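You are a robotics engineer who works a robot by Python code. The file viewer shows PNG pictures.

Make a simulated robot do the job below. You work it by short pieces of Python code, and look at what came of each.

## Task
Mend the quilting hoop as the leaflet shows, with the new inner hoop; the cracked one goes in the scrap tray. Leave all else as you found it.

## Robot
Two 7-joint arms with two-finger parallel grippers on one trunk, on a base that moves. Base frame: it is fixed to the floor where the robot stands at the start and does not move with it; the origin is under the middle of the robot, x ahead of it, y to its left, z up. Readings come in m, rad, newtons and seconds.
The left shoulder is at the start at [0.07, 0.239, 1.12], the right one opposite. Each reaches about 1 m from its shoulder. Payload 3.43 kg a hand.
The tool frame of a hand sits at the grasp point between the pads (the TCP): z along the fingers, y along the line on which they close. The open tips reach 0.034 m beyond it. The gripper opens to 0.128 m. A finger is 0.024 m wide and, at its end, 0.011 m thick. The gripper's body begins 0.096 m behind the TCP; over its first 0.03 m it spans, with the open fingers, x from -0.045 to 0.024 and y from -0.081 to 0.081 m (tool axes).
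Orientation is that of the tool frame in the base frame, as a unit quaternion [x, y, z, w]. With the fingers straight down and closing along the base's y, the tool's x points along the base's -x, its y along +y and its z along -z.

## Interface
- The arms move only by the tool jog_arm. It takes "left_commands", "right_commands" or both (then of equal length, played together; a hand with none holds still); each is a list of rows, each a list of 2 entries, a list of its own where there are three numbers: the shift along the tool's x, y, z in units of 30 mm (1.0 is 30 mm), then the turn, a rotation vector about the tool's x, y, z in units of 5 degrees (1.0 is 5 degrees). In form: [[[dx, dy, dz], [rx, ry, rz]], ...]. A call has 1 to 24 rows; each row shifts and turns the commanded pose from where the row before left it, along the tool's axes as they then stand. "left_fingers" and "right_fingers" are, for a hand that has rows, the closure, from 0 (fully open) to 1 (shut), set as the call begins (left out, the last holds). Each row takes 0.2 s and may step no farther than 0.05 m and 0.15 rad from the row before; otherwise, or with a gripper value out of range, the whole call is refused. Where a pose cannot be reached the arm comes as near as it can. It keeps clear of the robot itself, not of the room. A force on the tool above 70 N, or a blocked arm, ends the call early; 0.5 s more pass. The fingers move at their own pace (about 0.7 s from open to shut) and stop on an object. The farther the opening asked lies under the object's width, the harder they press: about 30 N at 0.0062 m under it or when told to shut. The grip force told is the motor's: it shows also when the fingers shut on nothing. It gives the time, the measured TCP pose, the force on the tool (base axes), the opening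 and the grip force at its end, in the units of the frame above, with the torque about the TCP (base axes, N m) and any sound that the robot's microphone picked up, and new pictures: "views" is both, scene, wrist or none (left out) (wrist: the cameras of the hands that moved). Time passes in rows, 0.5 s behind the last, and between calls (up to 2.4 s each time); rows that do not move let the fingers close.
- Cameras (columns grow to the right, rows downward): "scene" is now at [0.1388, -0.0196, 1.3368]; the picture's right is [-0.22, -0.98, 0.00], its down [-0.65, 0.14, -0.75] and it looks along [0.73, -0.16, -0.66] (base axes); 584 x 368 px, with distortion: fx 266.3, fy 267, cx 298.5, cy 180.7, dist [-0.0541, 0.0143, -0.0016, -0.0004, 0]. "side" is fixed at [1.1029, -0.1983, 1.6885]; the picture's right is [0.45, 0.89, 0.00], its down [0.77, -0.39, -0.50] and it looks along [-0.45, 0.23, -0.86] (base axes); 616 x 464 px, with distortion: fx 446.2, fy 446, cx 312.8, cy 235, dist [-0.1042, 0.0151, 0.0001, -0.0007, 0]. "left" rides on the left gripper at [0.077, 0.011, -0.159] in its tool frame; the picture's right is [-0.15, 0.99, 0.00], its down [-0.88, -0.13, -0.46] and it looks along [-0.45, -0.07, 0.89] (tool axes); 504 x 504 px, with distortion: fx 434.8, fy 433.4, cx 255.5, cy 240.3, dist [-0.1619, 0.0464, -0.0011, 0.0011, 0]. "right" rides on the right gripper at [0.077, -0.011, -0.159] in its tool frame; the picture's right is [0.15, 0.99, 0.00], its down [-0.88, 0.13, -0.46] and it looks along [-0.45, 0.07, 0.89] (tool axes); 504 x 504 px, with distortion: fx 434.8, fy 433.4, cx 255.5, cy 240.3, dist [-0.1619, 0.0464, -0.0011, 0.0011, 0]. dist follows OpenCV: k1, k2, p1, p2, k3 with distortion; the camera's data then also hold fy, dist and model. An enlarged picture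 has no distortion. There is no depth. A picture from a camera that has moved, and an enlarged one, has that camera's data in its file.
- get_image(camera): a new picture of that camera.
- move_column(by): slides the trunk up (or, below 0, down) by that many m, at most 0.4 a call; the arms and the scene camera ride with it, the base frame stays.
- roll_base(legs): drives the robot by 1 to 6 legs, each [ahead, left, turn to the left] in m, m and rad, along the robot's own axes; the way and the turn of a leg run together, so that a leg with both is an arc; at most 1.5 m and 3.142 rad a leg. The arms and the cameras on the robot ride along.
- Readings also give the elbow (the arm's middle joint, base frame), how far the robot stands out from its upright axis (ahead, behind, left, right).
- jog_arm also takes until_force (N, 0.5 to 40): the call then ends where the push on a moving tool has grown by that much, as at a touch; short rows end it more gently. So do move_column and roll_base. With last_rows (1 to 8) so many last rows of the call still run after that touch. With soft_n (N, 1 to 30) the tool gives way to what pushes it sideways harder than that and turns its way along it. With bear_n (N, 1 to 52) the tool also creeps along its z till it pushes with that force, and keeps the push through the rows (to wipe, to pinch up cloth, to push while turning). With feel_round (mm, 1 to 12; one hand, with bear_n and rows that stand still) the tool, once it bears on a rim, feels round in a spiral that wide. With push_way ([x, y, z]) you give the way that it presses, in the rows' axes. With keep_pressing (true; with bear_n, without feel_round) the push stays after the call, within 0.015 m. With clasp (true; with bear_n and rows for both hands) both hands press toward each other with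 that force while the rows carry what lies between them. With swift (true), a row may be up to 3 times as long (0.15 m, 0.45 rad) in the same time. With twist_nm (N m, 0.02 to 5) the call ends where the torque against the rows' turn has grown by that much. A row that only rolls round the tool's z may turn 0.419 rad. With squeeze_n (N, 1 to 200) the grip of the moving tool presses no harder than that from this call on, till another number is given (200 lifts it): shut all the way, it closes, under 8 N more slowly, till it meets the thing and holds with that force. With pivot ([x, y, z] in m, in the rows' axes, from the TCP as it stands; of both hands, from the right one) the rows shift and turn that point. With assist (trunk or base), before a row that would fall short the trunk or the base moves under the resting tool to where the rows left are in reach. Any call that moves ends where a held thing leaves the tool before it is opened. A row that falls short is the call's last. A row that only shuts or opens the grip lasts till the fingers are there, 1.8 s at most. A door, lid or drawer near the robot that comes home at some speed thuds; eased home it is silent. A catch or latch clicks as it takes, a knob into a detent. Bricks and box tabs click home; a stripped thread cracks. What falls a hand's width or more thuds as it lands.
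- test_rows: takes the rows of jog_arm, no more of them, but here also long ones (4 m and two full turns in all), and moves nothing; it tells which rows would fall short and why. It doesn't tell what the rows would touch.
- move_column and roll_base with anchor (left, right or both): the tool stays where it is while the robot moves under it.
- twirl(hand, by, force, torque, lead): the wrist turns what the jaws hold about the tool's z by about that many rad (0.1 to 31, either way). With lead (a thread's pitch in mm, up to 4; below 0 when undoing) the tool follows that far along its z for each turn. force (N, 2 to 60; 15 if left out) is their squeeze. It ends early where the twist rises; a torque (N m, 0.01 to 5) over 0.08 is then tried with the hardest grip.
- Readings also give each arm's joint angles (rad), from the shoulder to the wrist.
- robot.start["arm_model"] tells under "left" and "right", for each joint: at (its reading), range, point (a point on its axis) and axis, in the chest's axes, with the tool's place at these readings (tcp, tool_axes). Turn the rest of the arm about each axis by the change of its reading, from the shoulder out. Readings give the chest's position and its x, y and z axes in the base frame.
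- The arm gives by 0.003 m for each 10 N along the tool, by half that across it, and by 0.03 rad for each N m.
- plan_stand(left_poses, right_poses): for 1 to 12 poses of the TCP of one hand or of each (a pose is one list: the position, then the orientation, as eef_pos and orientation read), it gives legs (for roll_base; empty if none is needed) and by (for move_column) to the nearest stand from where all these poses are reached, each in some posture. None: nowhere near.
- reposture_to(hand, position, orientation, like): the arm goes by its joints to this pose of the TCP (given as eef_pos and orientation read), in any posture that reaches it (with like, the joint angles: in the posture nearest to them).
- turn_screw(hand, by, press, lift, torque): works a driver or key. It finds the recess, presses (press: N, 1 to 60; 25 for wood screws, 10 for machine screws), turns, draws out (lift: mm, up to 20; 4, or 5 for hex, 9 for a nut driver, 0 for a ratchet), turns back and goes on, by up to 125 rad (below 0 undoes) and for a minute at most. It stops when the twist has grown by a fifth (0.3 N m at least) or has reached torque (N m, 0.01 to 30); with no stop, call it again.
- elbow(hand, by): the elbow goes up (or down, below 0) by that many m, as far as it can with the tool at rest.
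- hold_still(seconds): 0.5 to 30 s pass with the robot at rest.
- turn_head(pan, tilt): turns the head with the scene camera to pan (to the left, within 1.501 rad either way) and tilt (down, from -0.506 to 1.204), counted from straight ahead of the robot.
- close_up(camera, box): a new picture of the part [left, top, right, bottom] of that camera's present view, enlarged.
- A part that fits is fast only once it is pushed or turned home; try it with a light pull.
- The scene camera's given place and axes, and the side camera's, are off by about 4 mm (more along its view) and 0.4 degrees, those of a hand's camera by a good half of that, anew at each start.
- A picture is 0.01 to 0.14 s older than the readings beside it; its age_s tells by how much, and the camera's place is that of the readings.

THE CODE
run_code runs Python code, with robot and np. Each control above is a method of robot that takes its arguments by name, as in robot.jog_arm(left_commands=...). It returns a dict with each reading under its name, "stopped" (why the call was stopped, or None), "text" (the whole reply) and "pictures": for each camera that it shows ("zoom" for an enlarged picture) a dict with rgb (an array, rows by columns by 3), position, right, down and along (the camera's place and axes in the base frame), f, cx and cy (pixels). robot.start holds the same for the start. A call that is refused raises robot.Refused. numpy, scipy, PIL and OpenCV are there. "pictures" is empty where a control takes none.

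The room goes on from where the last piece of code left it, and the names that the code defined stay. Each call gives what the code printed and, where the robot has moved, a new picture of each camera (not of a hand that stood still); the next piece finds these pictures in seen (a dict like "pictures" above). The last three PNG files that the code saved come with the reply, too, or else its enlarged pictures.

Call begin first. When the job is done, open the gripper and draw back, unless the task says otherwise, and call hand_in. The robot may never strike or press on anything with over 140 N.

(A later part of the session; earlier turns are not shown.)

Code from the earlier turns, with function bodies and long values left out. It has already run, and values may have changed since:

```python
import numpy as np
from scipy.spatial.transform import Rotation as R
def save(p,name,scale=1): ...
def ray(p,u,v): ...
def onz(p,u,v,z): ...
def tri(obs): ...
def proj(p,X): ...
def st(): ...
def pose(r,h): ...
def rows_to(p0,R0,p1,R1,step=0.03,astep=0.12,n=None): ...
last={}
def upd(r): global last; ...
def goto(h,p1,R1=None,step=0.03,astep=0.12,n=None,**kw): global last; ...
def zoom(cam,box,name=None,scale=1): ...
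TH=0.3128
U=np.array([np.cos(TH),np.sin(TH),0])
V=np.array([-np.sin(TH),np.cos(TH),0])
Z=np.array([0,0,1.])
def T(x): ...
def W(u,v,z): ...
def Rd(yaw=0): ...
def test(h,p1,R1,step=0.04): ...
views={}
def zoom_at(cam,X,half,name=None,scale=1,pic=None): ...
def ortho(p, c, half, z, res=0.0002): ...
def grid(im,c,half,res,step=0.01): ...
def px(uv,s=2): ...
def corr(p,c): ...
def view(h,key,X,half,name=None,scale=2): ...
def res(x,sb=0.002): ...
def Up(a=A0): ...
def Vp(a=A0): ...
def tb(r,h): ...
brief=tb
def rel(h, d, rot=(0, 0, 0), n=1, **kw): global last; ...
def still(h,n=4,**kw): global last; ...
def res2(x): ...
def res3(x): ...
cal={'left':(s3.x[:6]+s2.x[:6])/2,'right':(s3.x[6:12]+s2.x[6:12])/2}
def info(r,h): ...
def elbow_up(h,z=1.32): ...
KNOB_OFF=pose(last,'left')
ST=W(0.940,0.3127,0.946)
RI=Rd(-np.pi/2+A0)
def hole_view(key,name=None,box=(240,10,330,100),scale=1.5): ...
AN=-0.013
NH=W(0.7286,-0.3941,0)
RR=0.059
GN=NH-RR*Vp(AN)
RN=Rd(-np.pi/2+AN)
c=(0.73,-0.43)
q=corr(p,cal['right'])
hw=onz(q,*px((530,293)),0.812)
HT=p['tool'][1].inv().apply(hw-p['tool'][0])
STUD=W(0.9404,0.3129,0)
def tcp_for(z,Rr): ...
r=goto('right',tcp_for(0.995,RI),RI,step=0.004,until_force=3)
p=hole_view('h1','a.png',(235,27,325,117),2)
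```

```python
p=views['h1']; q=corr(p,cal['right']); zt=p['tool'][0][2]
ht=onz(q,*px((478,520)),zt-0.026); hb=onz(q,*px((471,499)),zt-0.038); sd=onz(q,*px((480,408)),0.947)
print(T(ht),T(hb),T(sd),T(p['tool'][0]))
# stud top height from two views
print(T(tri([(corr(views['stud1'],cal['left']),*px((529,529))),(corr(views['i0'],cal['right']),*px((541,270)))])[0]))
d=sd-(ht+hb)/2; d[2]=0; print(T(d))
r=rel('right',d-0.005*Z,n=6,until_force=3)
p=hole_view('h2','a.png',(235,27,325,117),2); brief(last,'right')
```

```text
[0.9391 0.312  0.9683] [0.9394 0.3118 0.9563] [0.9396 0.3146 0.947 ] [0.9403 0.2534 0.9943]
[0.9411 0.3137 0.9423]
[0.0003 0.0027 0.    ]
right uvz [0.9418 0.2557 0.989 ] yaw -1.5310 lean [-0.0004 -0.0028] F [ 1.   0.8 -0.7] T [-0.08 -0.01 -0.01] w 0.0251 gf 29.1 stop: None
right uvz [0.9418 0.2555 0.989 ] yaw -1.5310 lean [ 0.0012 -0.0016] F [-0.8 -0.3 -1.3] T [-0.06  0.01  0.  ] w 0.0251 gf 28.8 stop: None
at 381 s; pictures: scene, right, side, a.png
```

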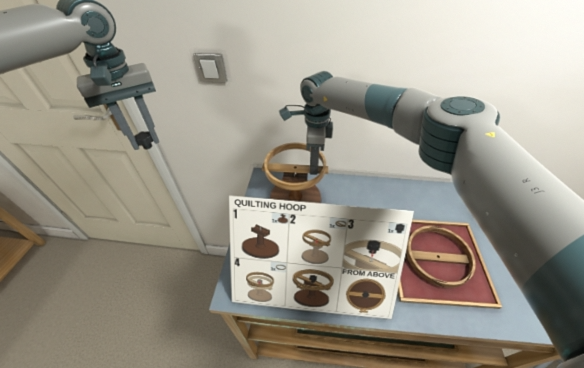

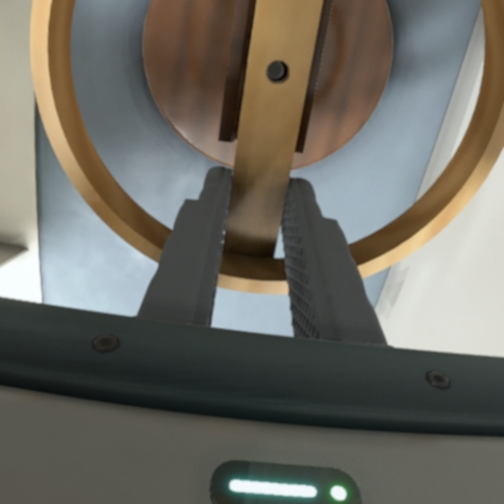

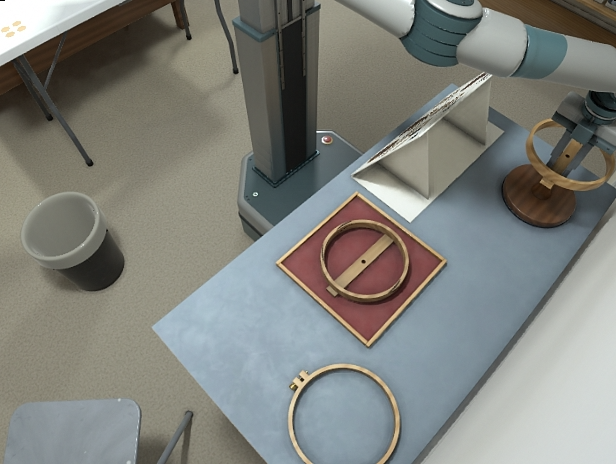

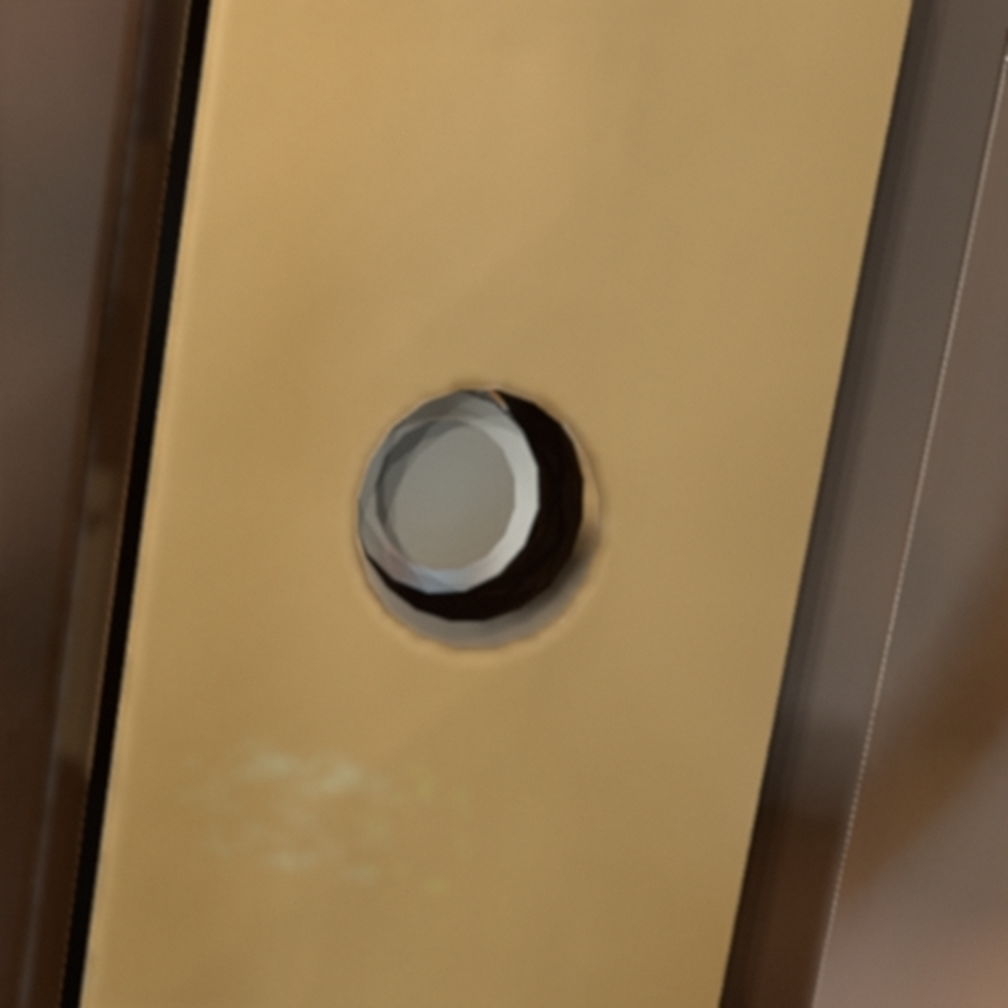

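```python
r=rel('right',-0.0007*U-0.003*Z,n=4,until_force=3)
r=rel('right',-0.010*Z,n=12,until_force=3)
p=hole_view('h3','a.png',(235,27,325,117),1); brief(last,'right')
if not r['stopped']:
    r=rel('right',-0.020*Z,n=24,until_force=4)
    still('right')
p=view('right','h4',W(0.94,0.29,0.94),150,'c.png')
sB=zoom('side',[500,105,616,240],'b.png',1.5)
```

```text
right uvz [0.9413 0.2555 0.9863] yaw -1.5310 lean [ 0.0012 -0.0016] F [-0.5 -0.  -1.6] T [-0.06 -0.   -0.03] w 0.0251 gf 28.7 stop: None
right uvz [0.9419 0.254  0.9772] yaw -1.5310 lean [ 0.0012 -0.0016] F [-1.4 -0.1 -1.6] T [-0.09  0.01  0.02] w 0.0251 gf 29.0 stop: None
right uvz [0.9411 0.2556 0.9764] yaw -1.5310 lean [ 0.0012 -0.0016] F [ 0.4 -0.9 -0.8] T [-0.05 -0.02 -0.01] w 0.0251 gf 28.5 stop: None
right uvz [0.9409 0.2549 0.9624] yaw -1.5354 lean [-0.0008  0.0044] F [ 0.3 -1.4  1.2] T [ 0.05  0.   -0.04] w 0.0251 gf 29.1 stop: stopped in row 22 (right hand): the force on the tool changed by as much as was asked; the commanded pose now lies on the row's line, as far along as the tool got
right uvz [0.9408 0.255  0.9624] yaw -1.5354 lean [-0.0008  0.0044] F [ 0.3 -0.2  0.7] T [ 0.02  0.02 -0.04] w 0.0251 gf 28.9 stop: None
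at 391 s; pictures: scene, right, side, a.png, c.png, b.png
```

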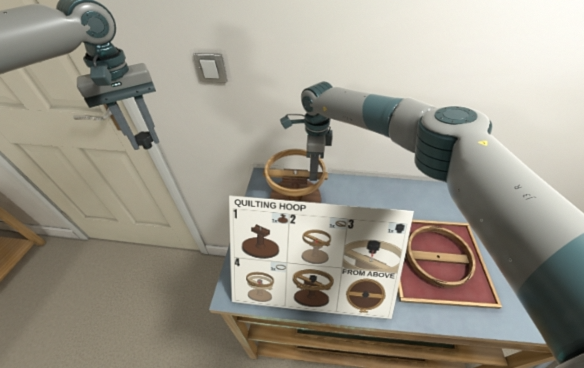

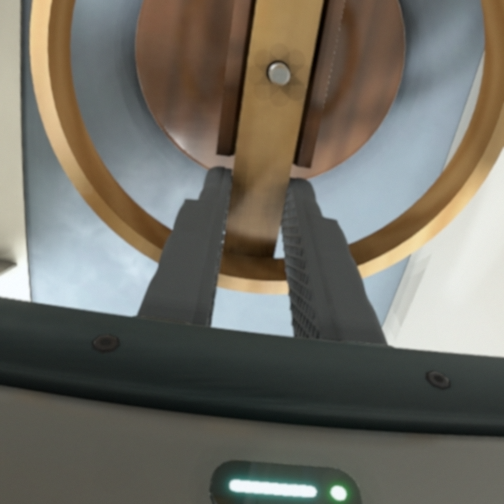

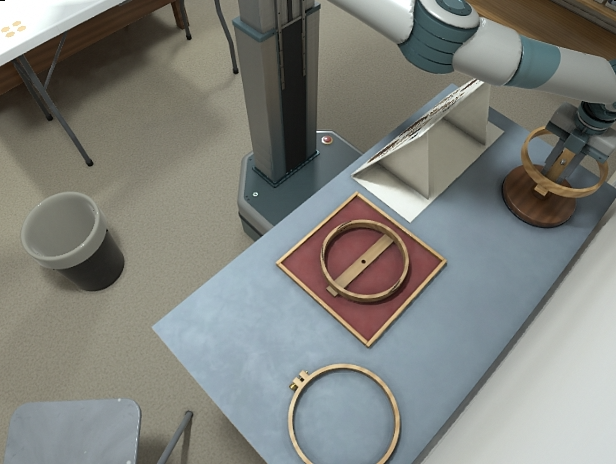

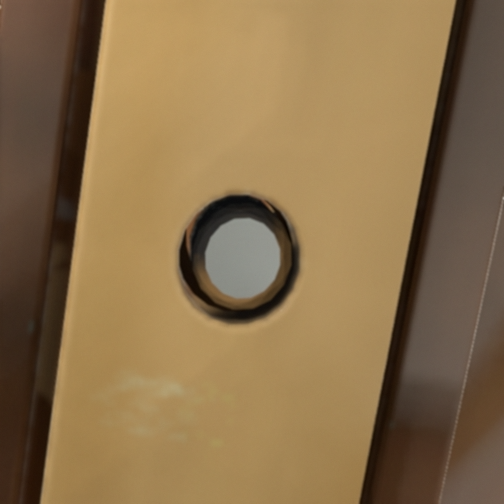

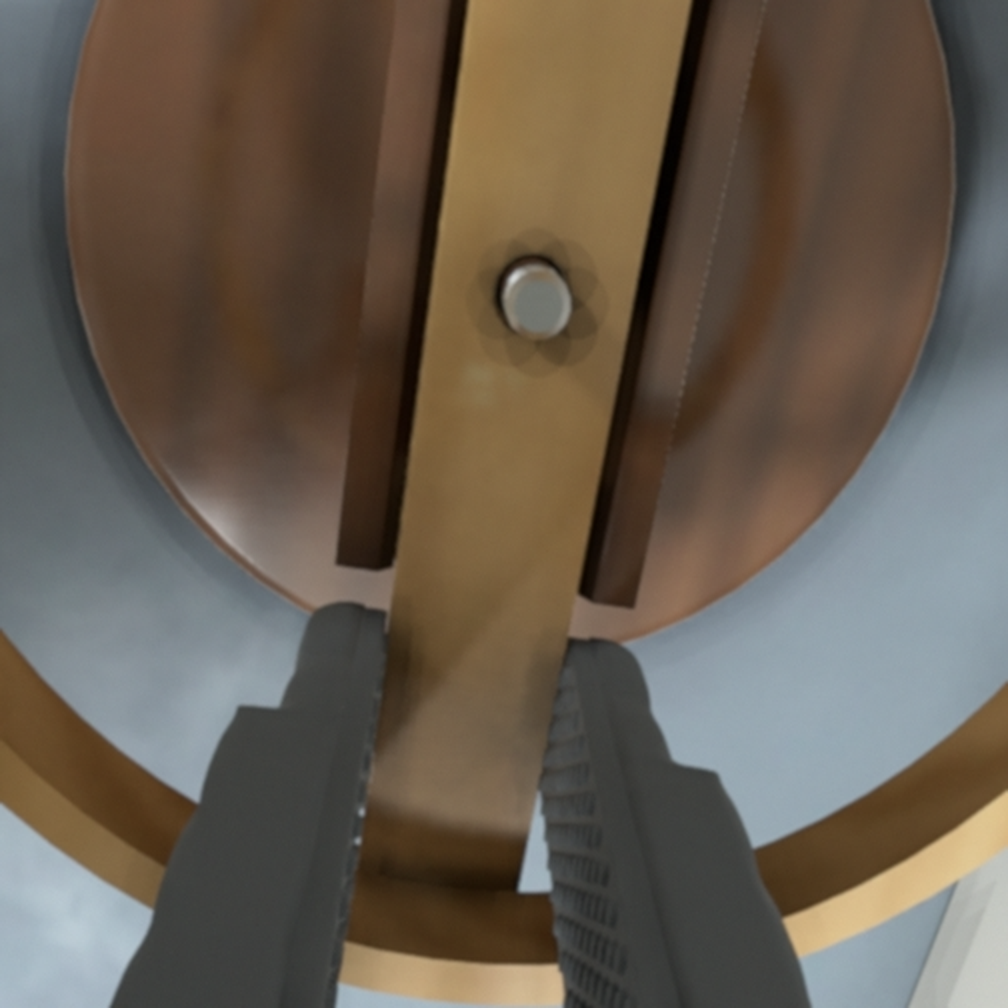

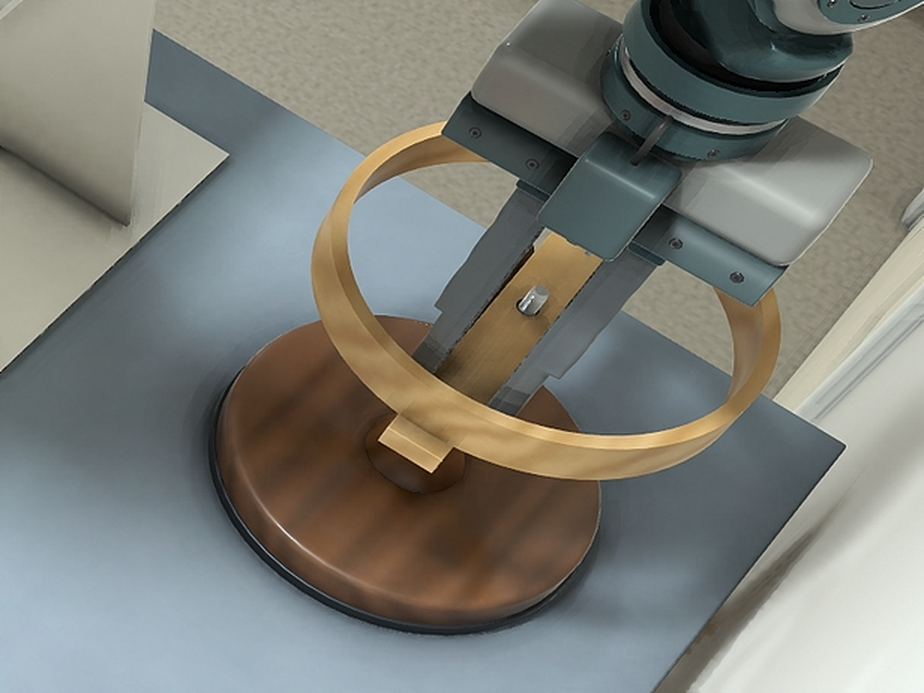

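```python
r=still('right',n=5,right_fingers=0.72)
r=rel('right',0.05*Z,n=12,until_force=3)
if not r['stopped']:
    r=rel('right',0.06*Z,n=5)
    r=goto('right',W(0.85,-0.25,1.08),RI)
    sB=zoom('side',[500,105,616,240],'b.png',1.5)
    RKN=Rd(0.6547)
    r=goto('left',W(0.9403,0.3131,1.15),RKN,step=0.025)
    r=goto('left',W(0.9403,0.3131,1.052),RKN,step=0.012); elbow_up('left',1.33)
    pS=view('left','stud2',ST,60,'a.png'); brief(last,'left')
```

```text
right uvz [0.9412 0.2553 0.9623] yaw -1.5254 lean [-0.0048 -0.0036] F [ 0.5 -0.4 -0.4] T [ 0.    0.01 -0.04] w 0.0362 gf 0.1 stop: None
right uvz [0.9418 0.256  1.0131] yaw -1.5254 lean [-0.0048 -0.0036] F [-0.4  0.5  0.4] T [-0.03  0.02  0.02] w 0.0362 gf 0.1 stop: None
right uvz [0.9411 0.2545 1.0739] yaw -1.5254 lean [-0.0032 -0.0024] F [-0.1 -0.1 -0.1] T [ 0.02  0.02 -0.01] w 0.0362 gf 0.1 stop: None
right uvz [ 0.8477 -0.2489  1.0779] yaw -1.5338 lean [-0.0024  0.0032] F [-0.2  0.3 -0.1] T [-0.    0.02  0.01] w 0.0362 gf 0.1 stop: None
left uvz [0.9419 0.3119 1.1505] yaw 0.6548 lean [0.0039 0.0007] F [-0.5 -0.4 -0.4] T [-0.   -0.01 -0.03] w 0.0348 gf 29.3 stop: None
left uvz [0.9385 0.3121 1.0525] yaw 0.6548 lean [-0.0016 -0.0023] F [ 0.7 -0.4 -0.8] T [-0.01 -0.04  0.01] w 0.0348 gf 29.3 stop: None
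left uvz [0.9385 0.3119 1.0525] yaw 0.6548 lean [-0.0016 -0.0023] F [ 0.1  0.5 -0.2] T [ 0.01 -0.01  0.04] w 0.0348 gf 28.3 stop: None
at 409 s; pictures: scene, right, left, side, b.png, a.png
```

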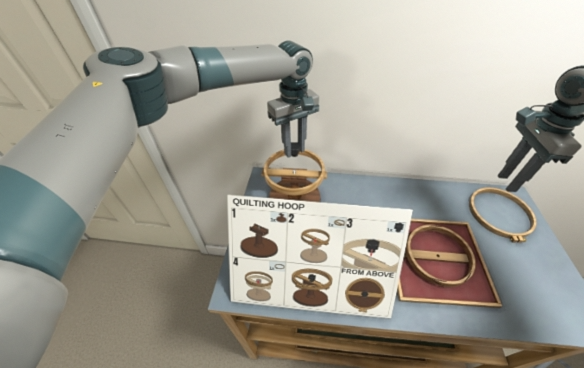

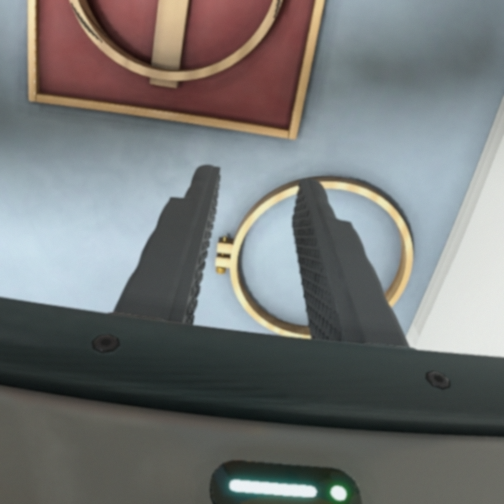

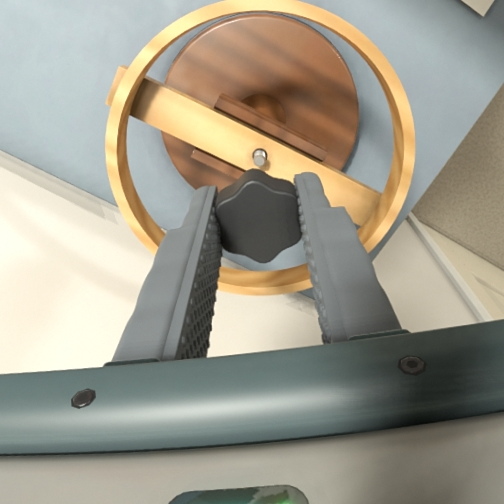

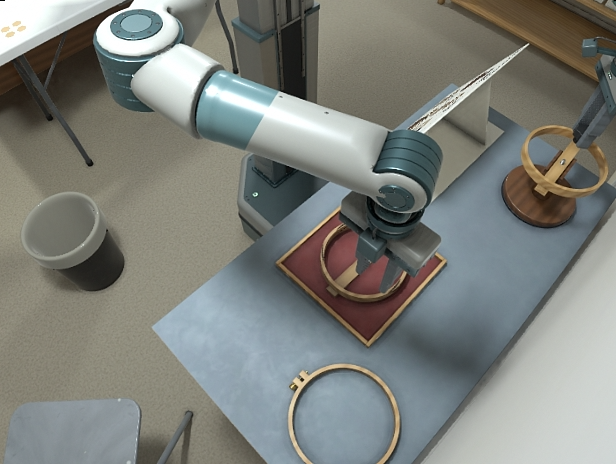

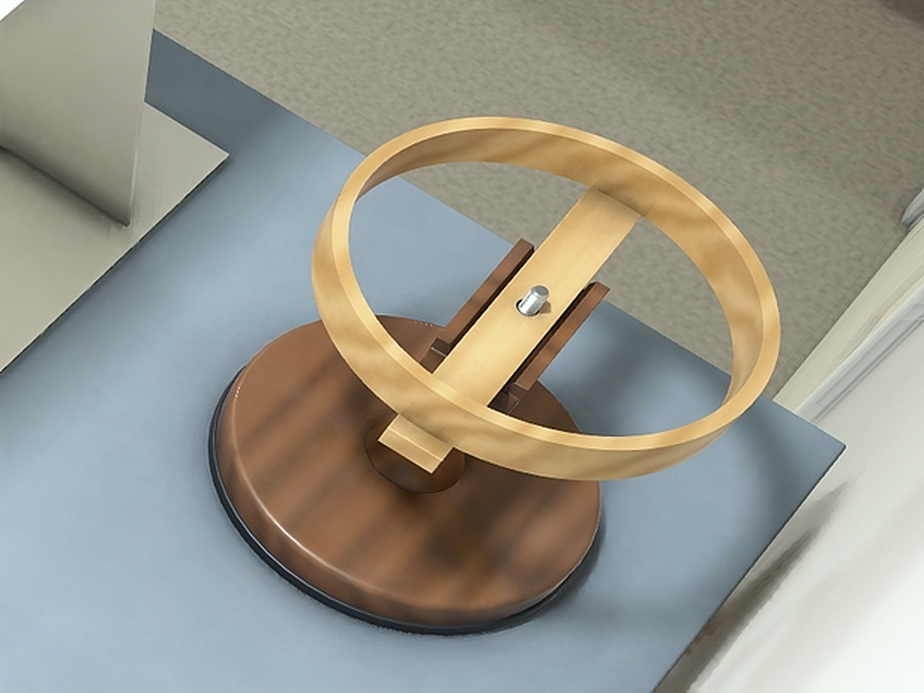

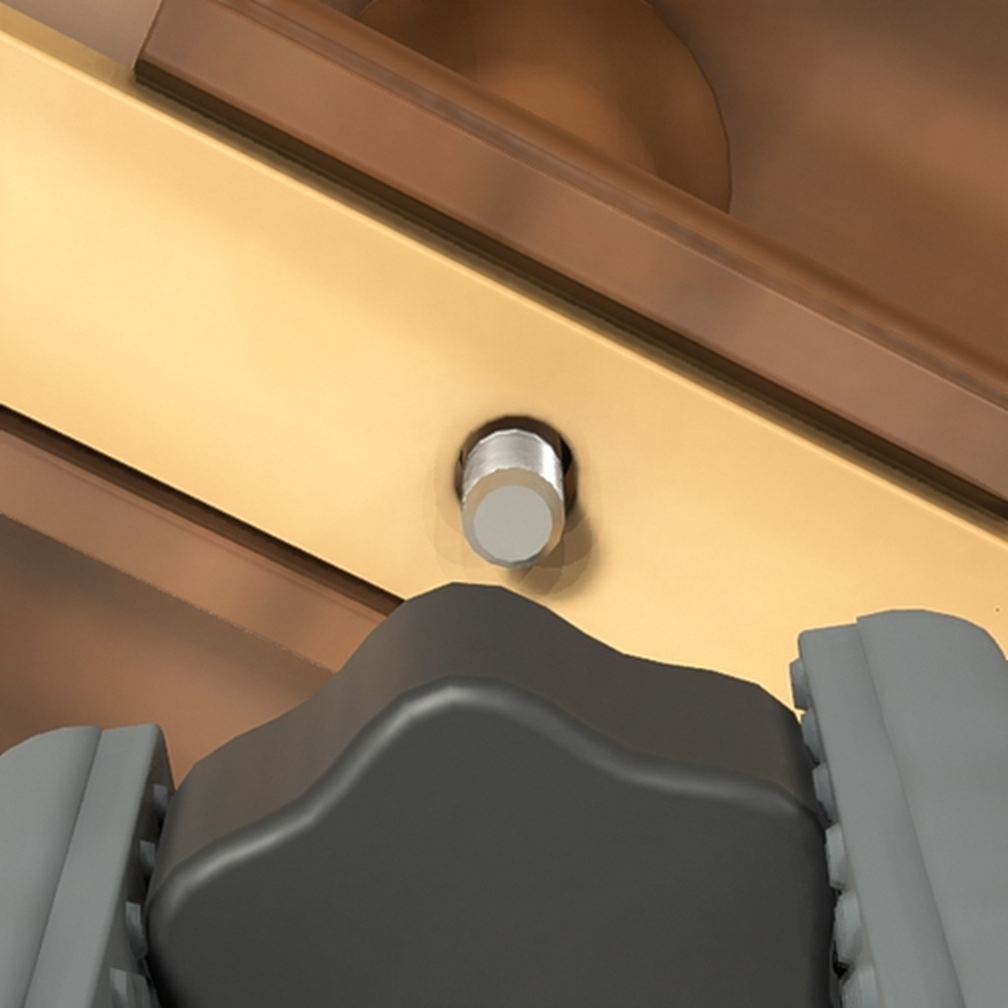

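```python
def camR(p): return np.stack([p['right'],p['down'],p['along']],1)
k4=views['k4']
KOFF=camR(k4).T@(W(0.9403,0.3129,0)+ (k4['tool'][0][2]-0.0425)*Z-np.array(k4['position']))   # knob's lower end in camera axes
def knob_cmp(name):
    p=view('left','kk',pose(last,'left')[0]-0.012*Z,110)
    out=[]
    for q in (k4,p):
        kb=np.array(q['position'])+camR(q)@KOFF; c=T(kb)[:2]; print('knob end',T(kb))
        out.append(ortho(q,c,0.05,0.929,0.0002))
    save(np.hstack(out),name)
    return out
RKN=KNOB_OFF[1]
r=goto('left',W(0.9405,0.3131,1.005),RKN,step=0.006)
r=goto('left',W(0.9405,0.3131,0.996),RKN,step=0.002,until_force=3)
o=knob_cmp('a.png')
zoom_at('scene',W(0.94,0.3127,0.955),25,'b.png',1.5); zoom('side',[545,135,590,180],'c.png',1.5);
```

```text
left uvz [0.942  0.3133 1.0053] yaw 0.6547 lean [-0.004   0.0115] F [-0.2 -0.2  0.6] T [-0.02  0.04 -0.01] w 0.0348 gf 28.8 stop: None
left uvz [0.9386 0.3128 0.9967] yaw 0.6547 lean [-0.004   0.0115] F [ 0.2  0.7 -0.9] T [ 0.02  0.   -0.03] w 0.0348 gf 28.6 stop: None
knob end [0.9403 0.3129 0.9443]
knob end [0.94   0.3109 0.953 ]
at 413 s; pictures: scene, left, side, a.png, b.png, c.png
```

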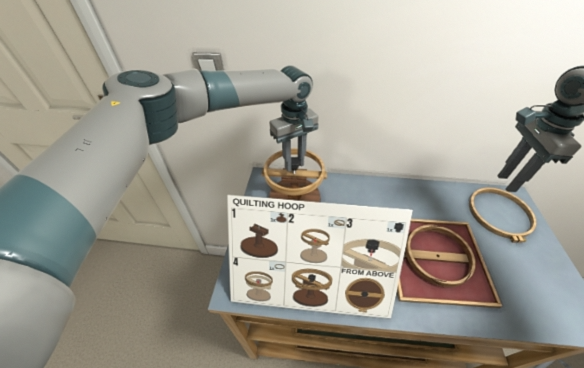

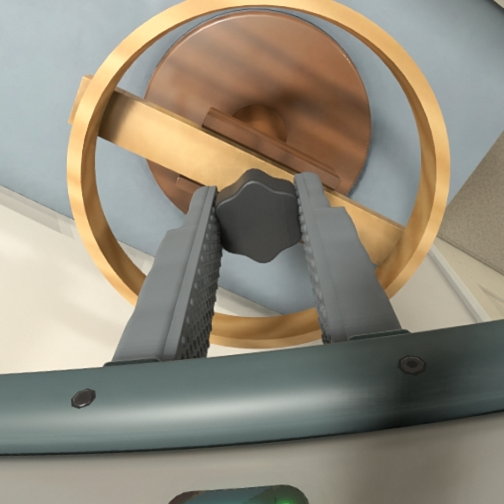

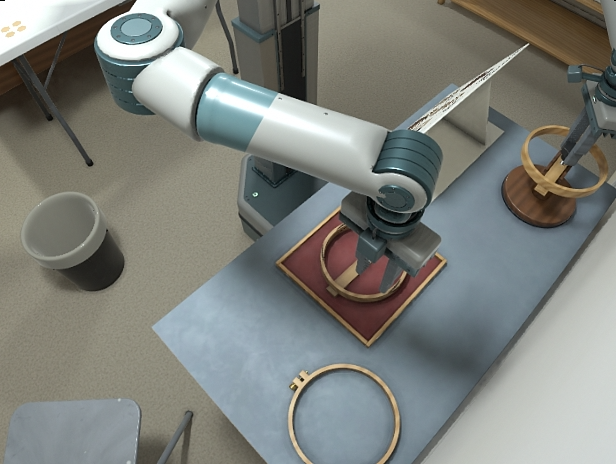

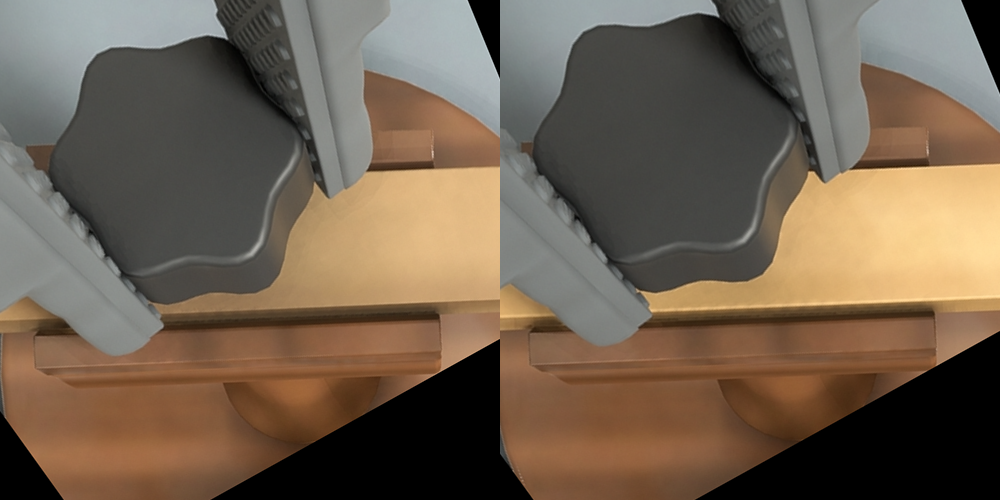

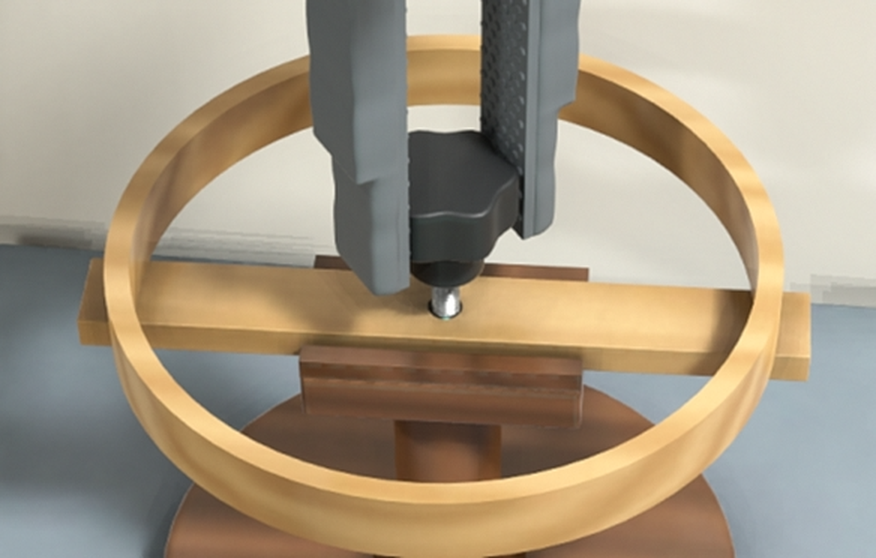

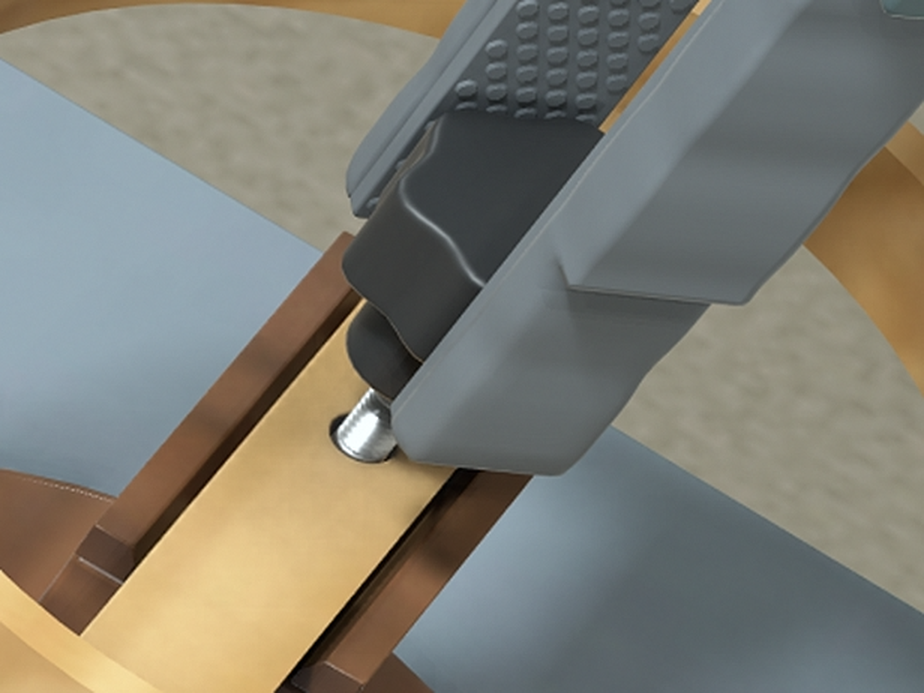

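```python
r=rel('left',0.0005*U+0.0011*V-0.002*Z,n=3,until_force=3)
r=rel('left',-0.016*Z,n=24,until_force=3)
r=still('left')
o=knob_cmp('a.png')
zoom_at('scene',W(0.94,0.3127,0.955),25,'b.png',1.5); zoom('side',[545,135,590,180],'c.png',1.5);
```

```text
left uvz [0.9397 0.314  0.9938] yaw 0.6547 lean [-0.004   0.0115] F [ 0.3 -0.4 -0.5] T [ 0.03 -0.02 -0.03] w 0.0348 gf 28.5 stop: None
left uvz [0.9411 0.3139 0.9827] yaw 0.6520 lean [-0.0066  0.0029] F [-1.2 -2.8 -0.4] T [-0.01 -0.06  0.02] w 0.0348 gf 28.6 stop: stopped in row 17 (left hand): the force on the tool changed by as much as was asked; the commanded pose now lies on the row's line, as far along as the tool got
left uvz [0.9411 0.3139 0.9827] yaw 0.6520 lean [-0.0066  0.0029] F [-0.6 -2.   0.5] T [-0.07 -0.05  0.03] w 0.0348 gf 28.6 stop: None
knob end [0.9403 0.3129 0.9443]
knob end [0.9399 0.3116 0.9394]
at 419 s; pictures: scene, left, side, a.png, b.png, c.png
```

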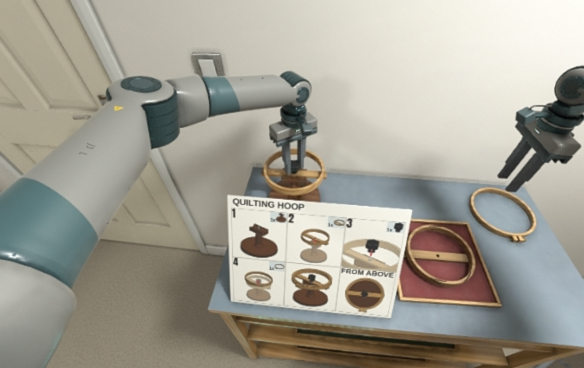

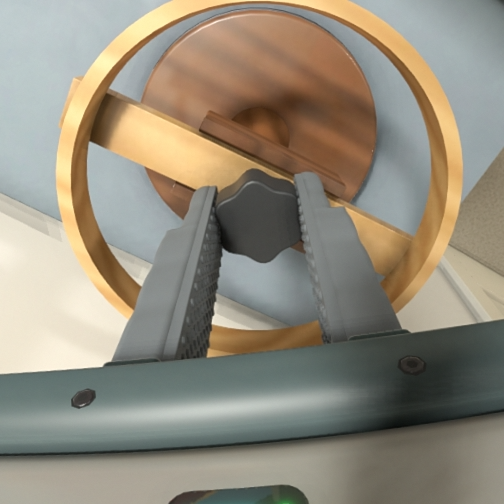

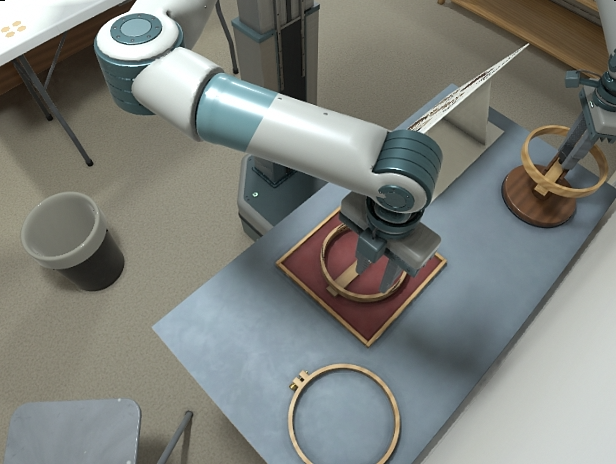

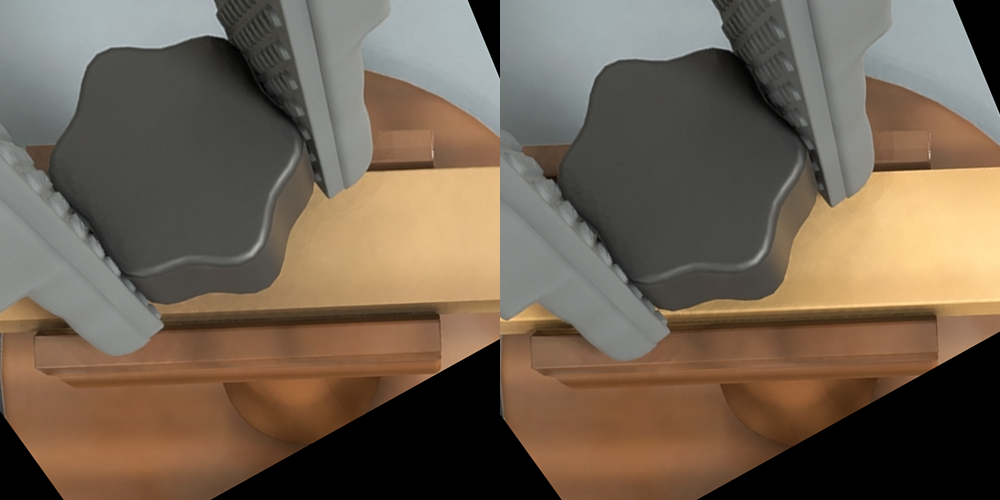

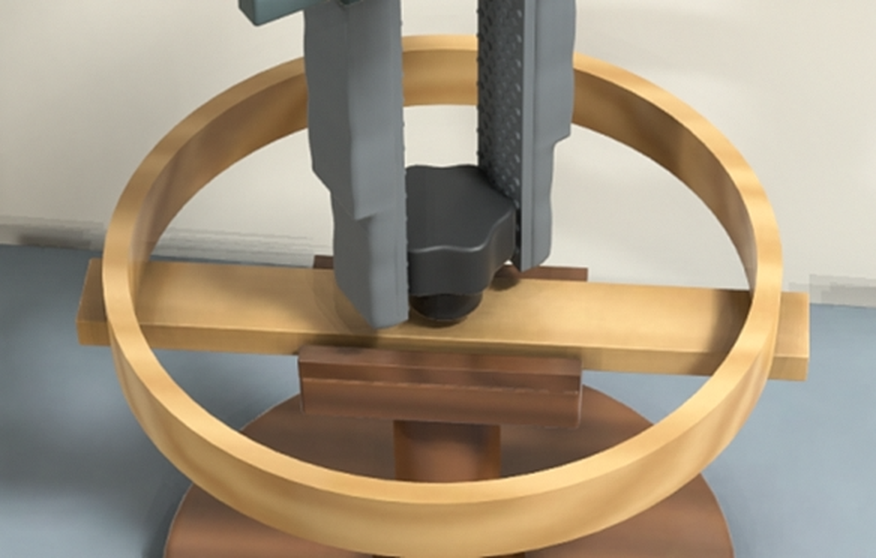

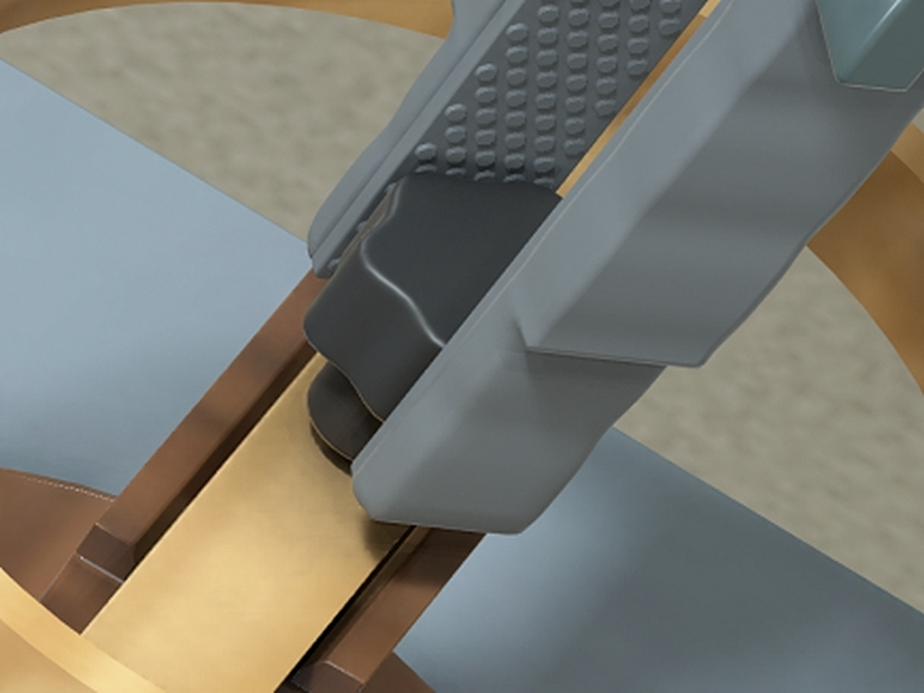

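```python
r=rel('left',-0.0003*V-0.0001*U-0.0005*Z,n=2)
elbow_up('left',1.32)
r=robot.twirl(hand='left',by=6.28,force=15,lead=1.25); upd(r); brief(r,'left'); info(r,'left')
zoom_at('scene',W(0.94,0.3127,0.955),25,'b.png',1.5); zoom('side',[545,135,590,180],'c.png',1.5);
```

```text
left uvz [0.9411 0.3139 0.9827] yaw 0.6547 lean [-0.0066  0.0029] F [-1.  -2.1  0.4] T [-0.03 -0.02  0.03] w 0.0348 gf 29.0 stop: None
left uvz [0.9382 0.3128 0.9811] yaw -2.4806 lean [-0.008   0.0108] F [-0.7 -0.2  0.3] T [ 0.03  0.02 -0.01] w 0.0542 gf 0.1 stop: None
  elbow [0.6796 0.5318 1.2366] q [1.321, 0.225, -1.393, 1.049, 1.299, -1.559, -1.677] chest z 1.3338
   fingers rolled: 6.283 | strokes: 3
at 439 s; pictures: scene, left, side, b.png, c.png
```

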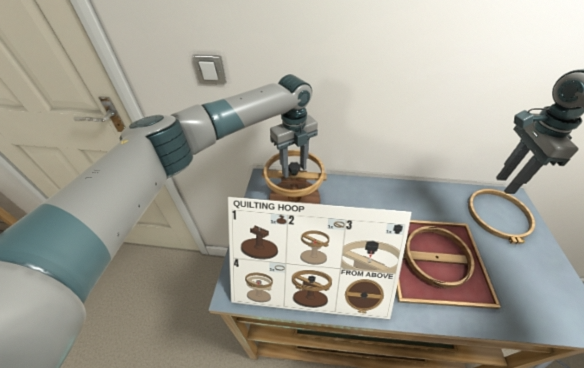

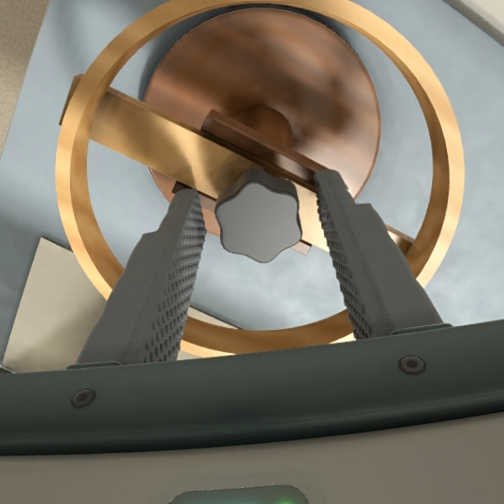

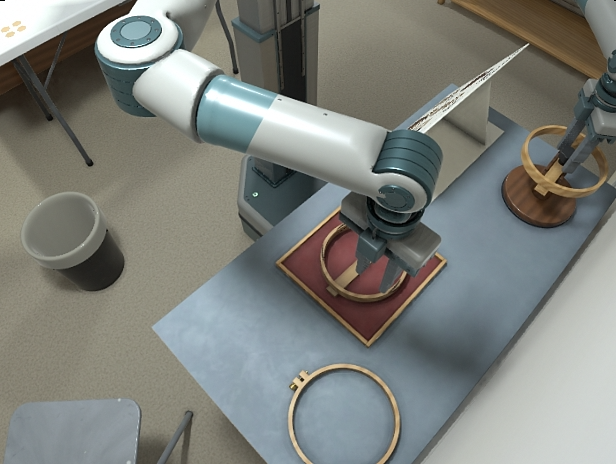

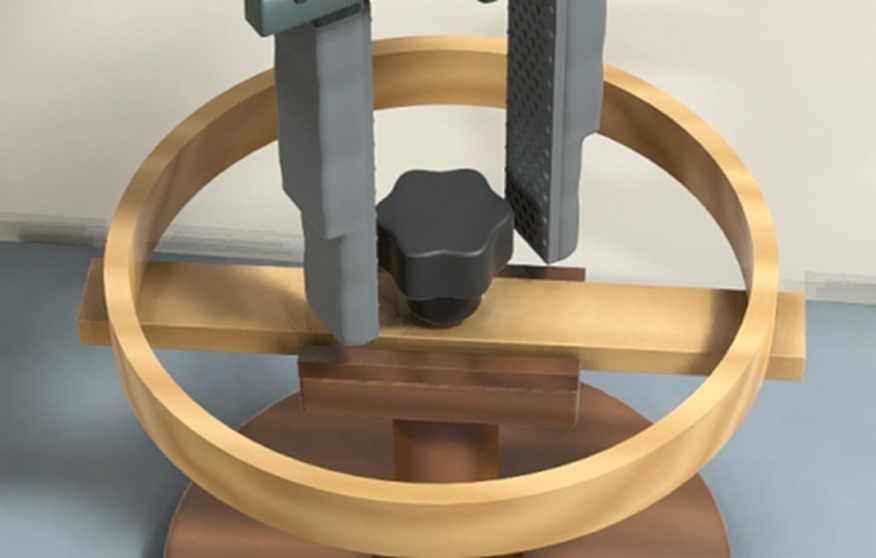

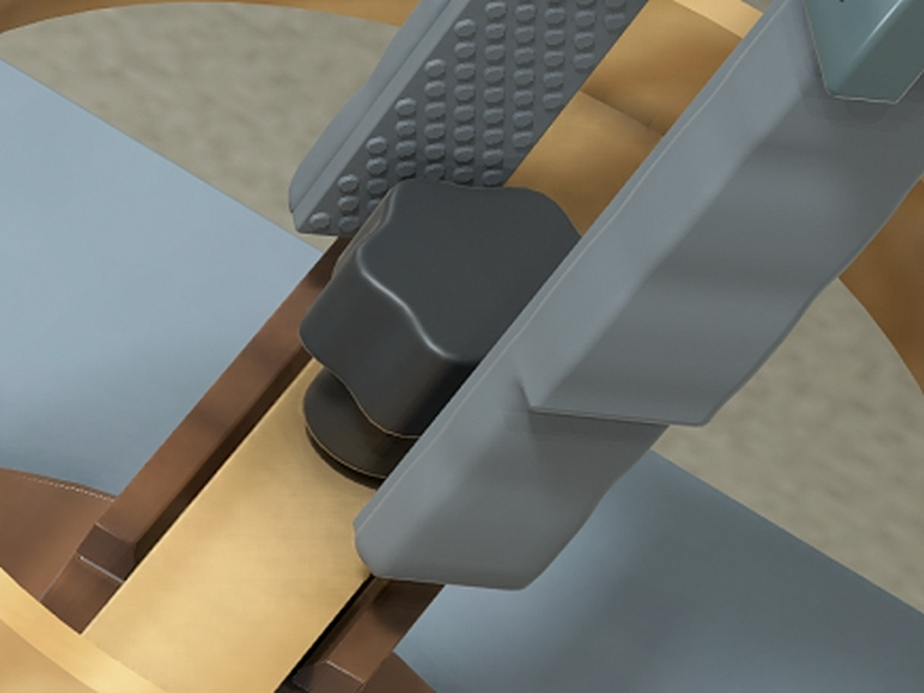

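```python
def yaw_of(h):
    Rr=pose(last,h)[1]; return (R.from_euler('z',-TH)*Rr*R.from_quat([0,1,0,0]).inv()).as_euler('zyx')[0]
for i in range(4):
    elbow_up('left',1.32)
    p,Rt=pose(last,'left'); goto('left',W(0.9402,0.3131,max(p[2],0.978)),Rd(yaw_of('left')),n=3)
    r=robot.twirl(hand='left',by=6.28,force=15,lead=1.25); upd(r); brief(r,'left'); info(r,'left')
    if r['stopped'] or 'rolled: 6.28' not in r['text']: break
zoom_at('scene',W(0.94,0.3127,0.955),25,'b.png',1.5); zoom('side',[545,135,590,180],'c.png',1.5); zoom('side',[500,105,616,240],'a.png',1.5);
```

```text
left uvz [0.9406 0.3123 0.9805] yaw -2.4797 lean [0. 0.] F [ 0.4 -0.3  0.8] T [ 0.03 -0.05  0.  ] w 0.0542 gf 0.2 stop: None
left uvz [0.9388 0.3134 0.9782] yaw -2.4734 lean [-0.0013 -0.0043] F [-0.4 -0.6 -1. ] T [0.01 0.03 0.02] w 0.0542 gf 0.0 stop: None
  elbow [0.6776 0.5359 1.228 ] q [1.304, 0.23, -1.358, 1.061, 1.272, -1.566, -1.674] chest z 1.3319
   fingers rolled: 6.283 | strokes: 3
left uvz [0.9405 0.3125 0.979 ] yaw -2.4734 lean [-0.0013 -0.0043] F [1.1 0.2 0.1] T [-0.01 -0.01  0.  ] w 0.0542 gf 0.1 stop: None
left uvz [0.9399 0.3136 0.9774] yaw -2.4690 lean [-0.005   0.0052] F [-0.2  0.2  0.5] T [-0.03 -0.02 -0.02] w 0.0542 gf 0.1 stop: None
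  elbow [0.6739 0.5319 1.2274] q [1.302, 0.225, -1.361, 1.052, 1.267, -1.569, -1.672] chest z 1.3337
   fingers rolled: 6.283 | strokes: 3
left uvz [0.9395 0.3133 0.978 ] yaw -2.4689 lean [-0.0039 -0.0007] F [ 0.   0.1 -0.2] T [-0.02  0.04  0.01] w 0.0542 gf 0.0 stop: None
left uvz [0.9406 0.3131 0.9764] yaw -2.4645 lean [-0.0125  0.0018] F [-0.2 -0.3 -0.4] T [0.05 0.05 0.  ] w 0.0542 gf 0.0 stop: None
  elbow [0.6766 0.5328 1.2295] q [1.311, 0.225, -1.37, 1.044, 1.288, -1.567, -1.672] chest z 1.3314
   fingers rolled: 6.283 | strokes: 3
left uvz [0.9389 0.3139 0.9784] yaw -2.4645 lean [ 0.0031 -0.0055] F [ 0.9 -0.3  0. ] T [-0.    0.02  0.01] w 0.0542 gf 0.0 stop: None
left uvz [0.9397 0.3128 0.9778] yaw -1.3305 lean [-0.0015 -0.0014] F [ 0.4 -0.2  0.4] T [-0.   -0.01  0.01] w 0.054 gf 0.1 stop: it turns too hard, or the strokes slip, at about 0.34 N m
  elbow [0.6861 0.5406 1.2772] q [1.464, 0.237, -1.693, 1.063, 1.552, -1.388, -0.497] chest z 1.3266
   fingers rolled: 0.925 | strokes: 3 | stopped: it turns too hard, or the strokes slip, at about 0.34 N m
at 549 s; pictures: scene, left, side, b.png, c.png, a.png
```

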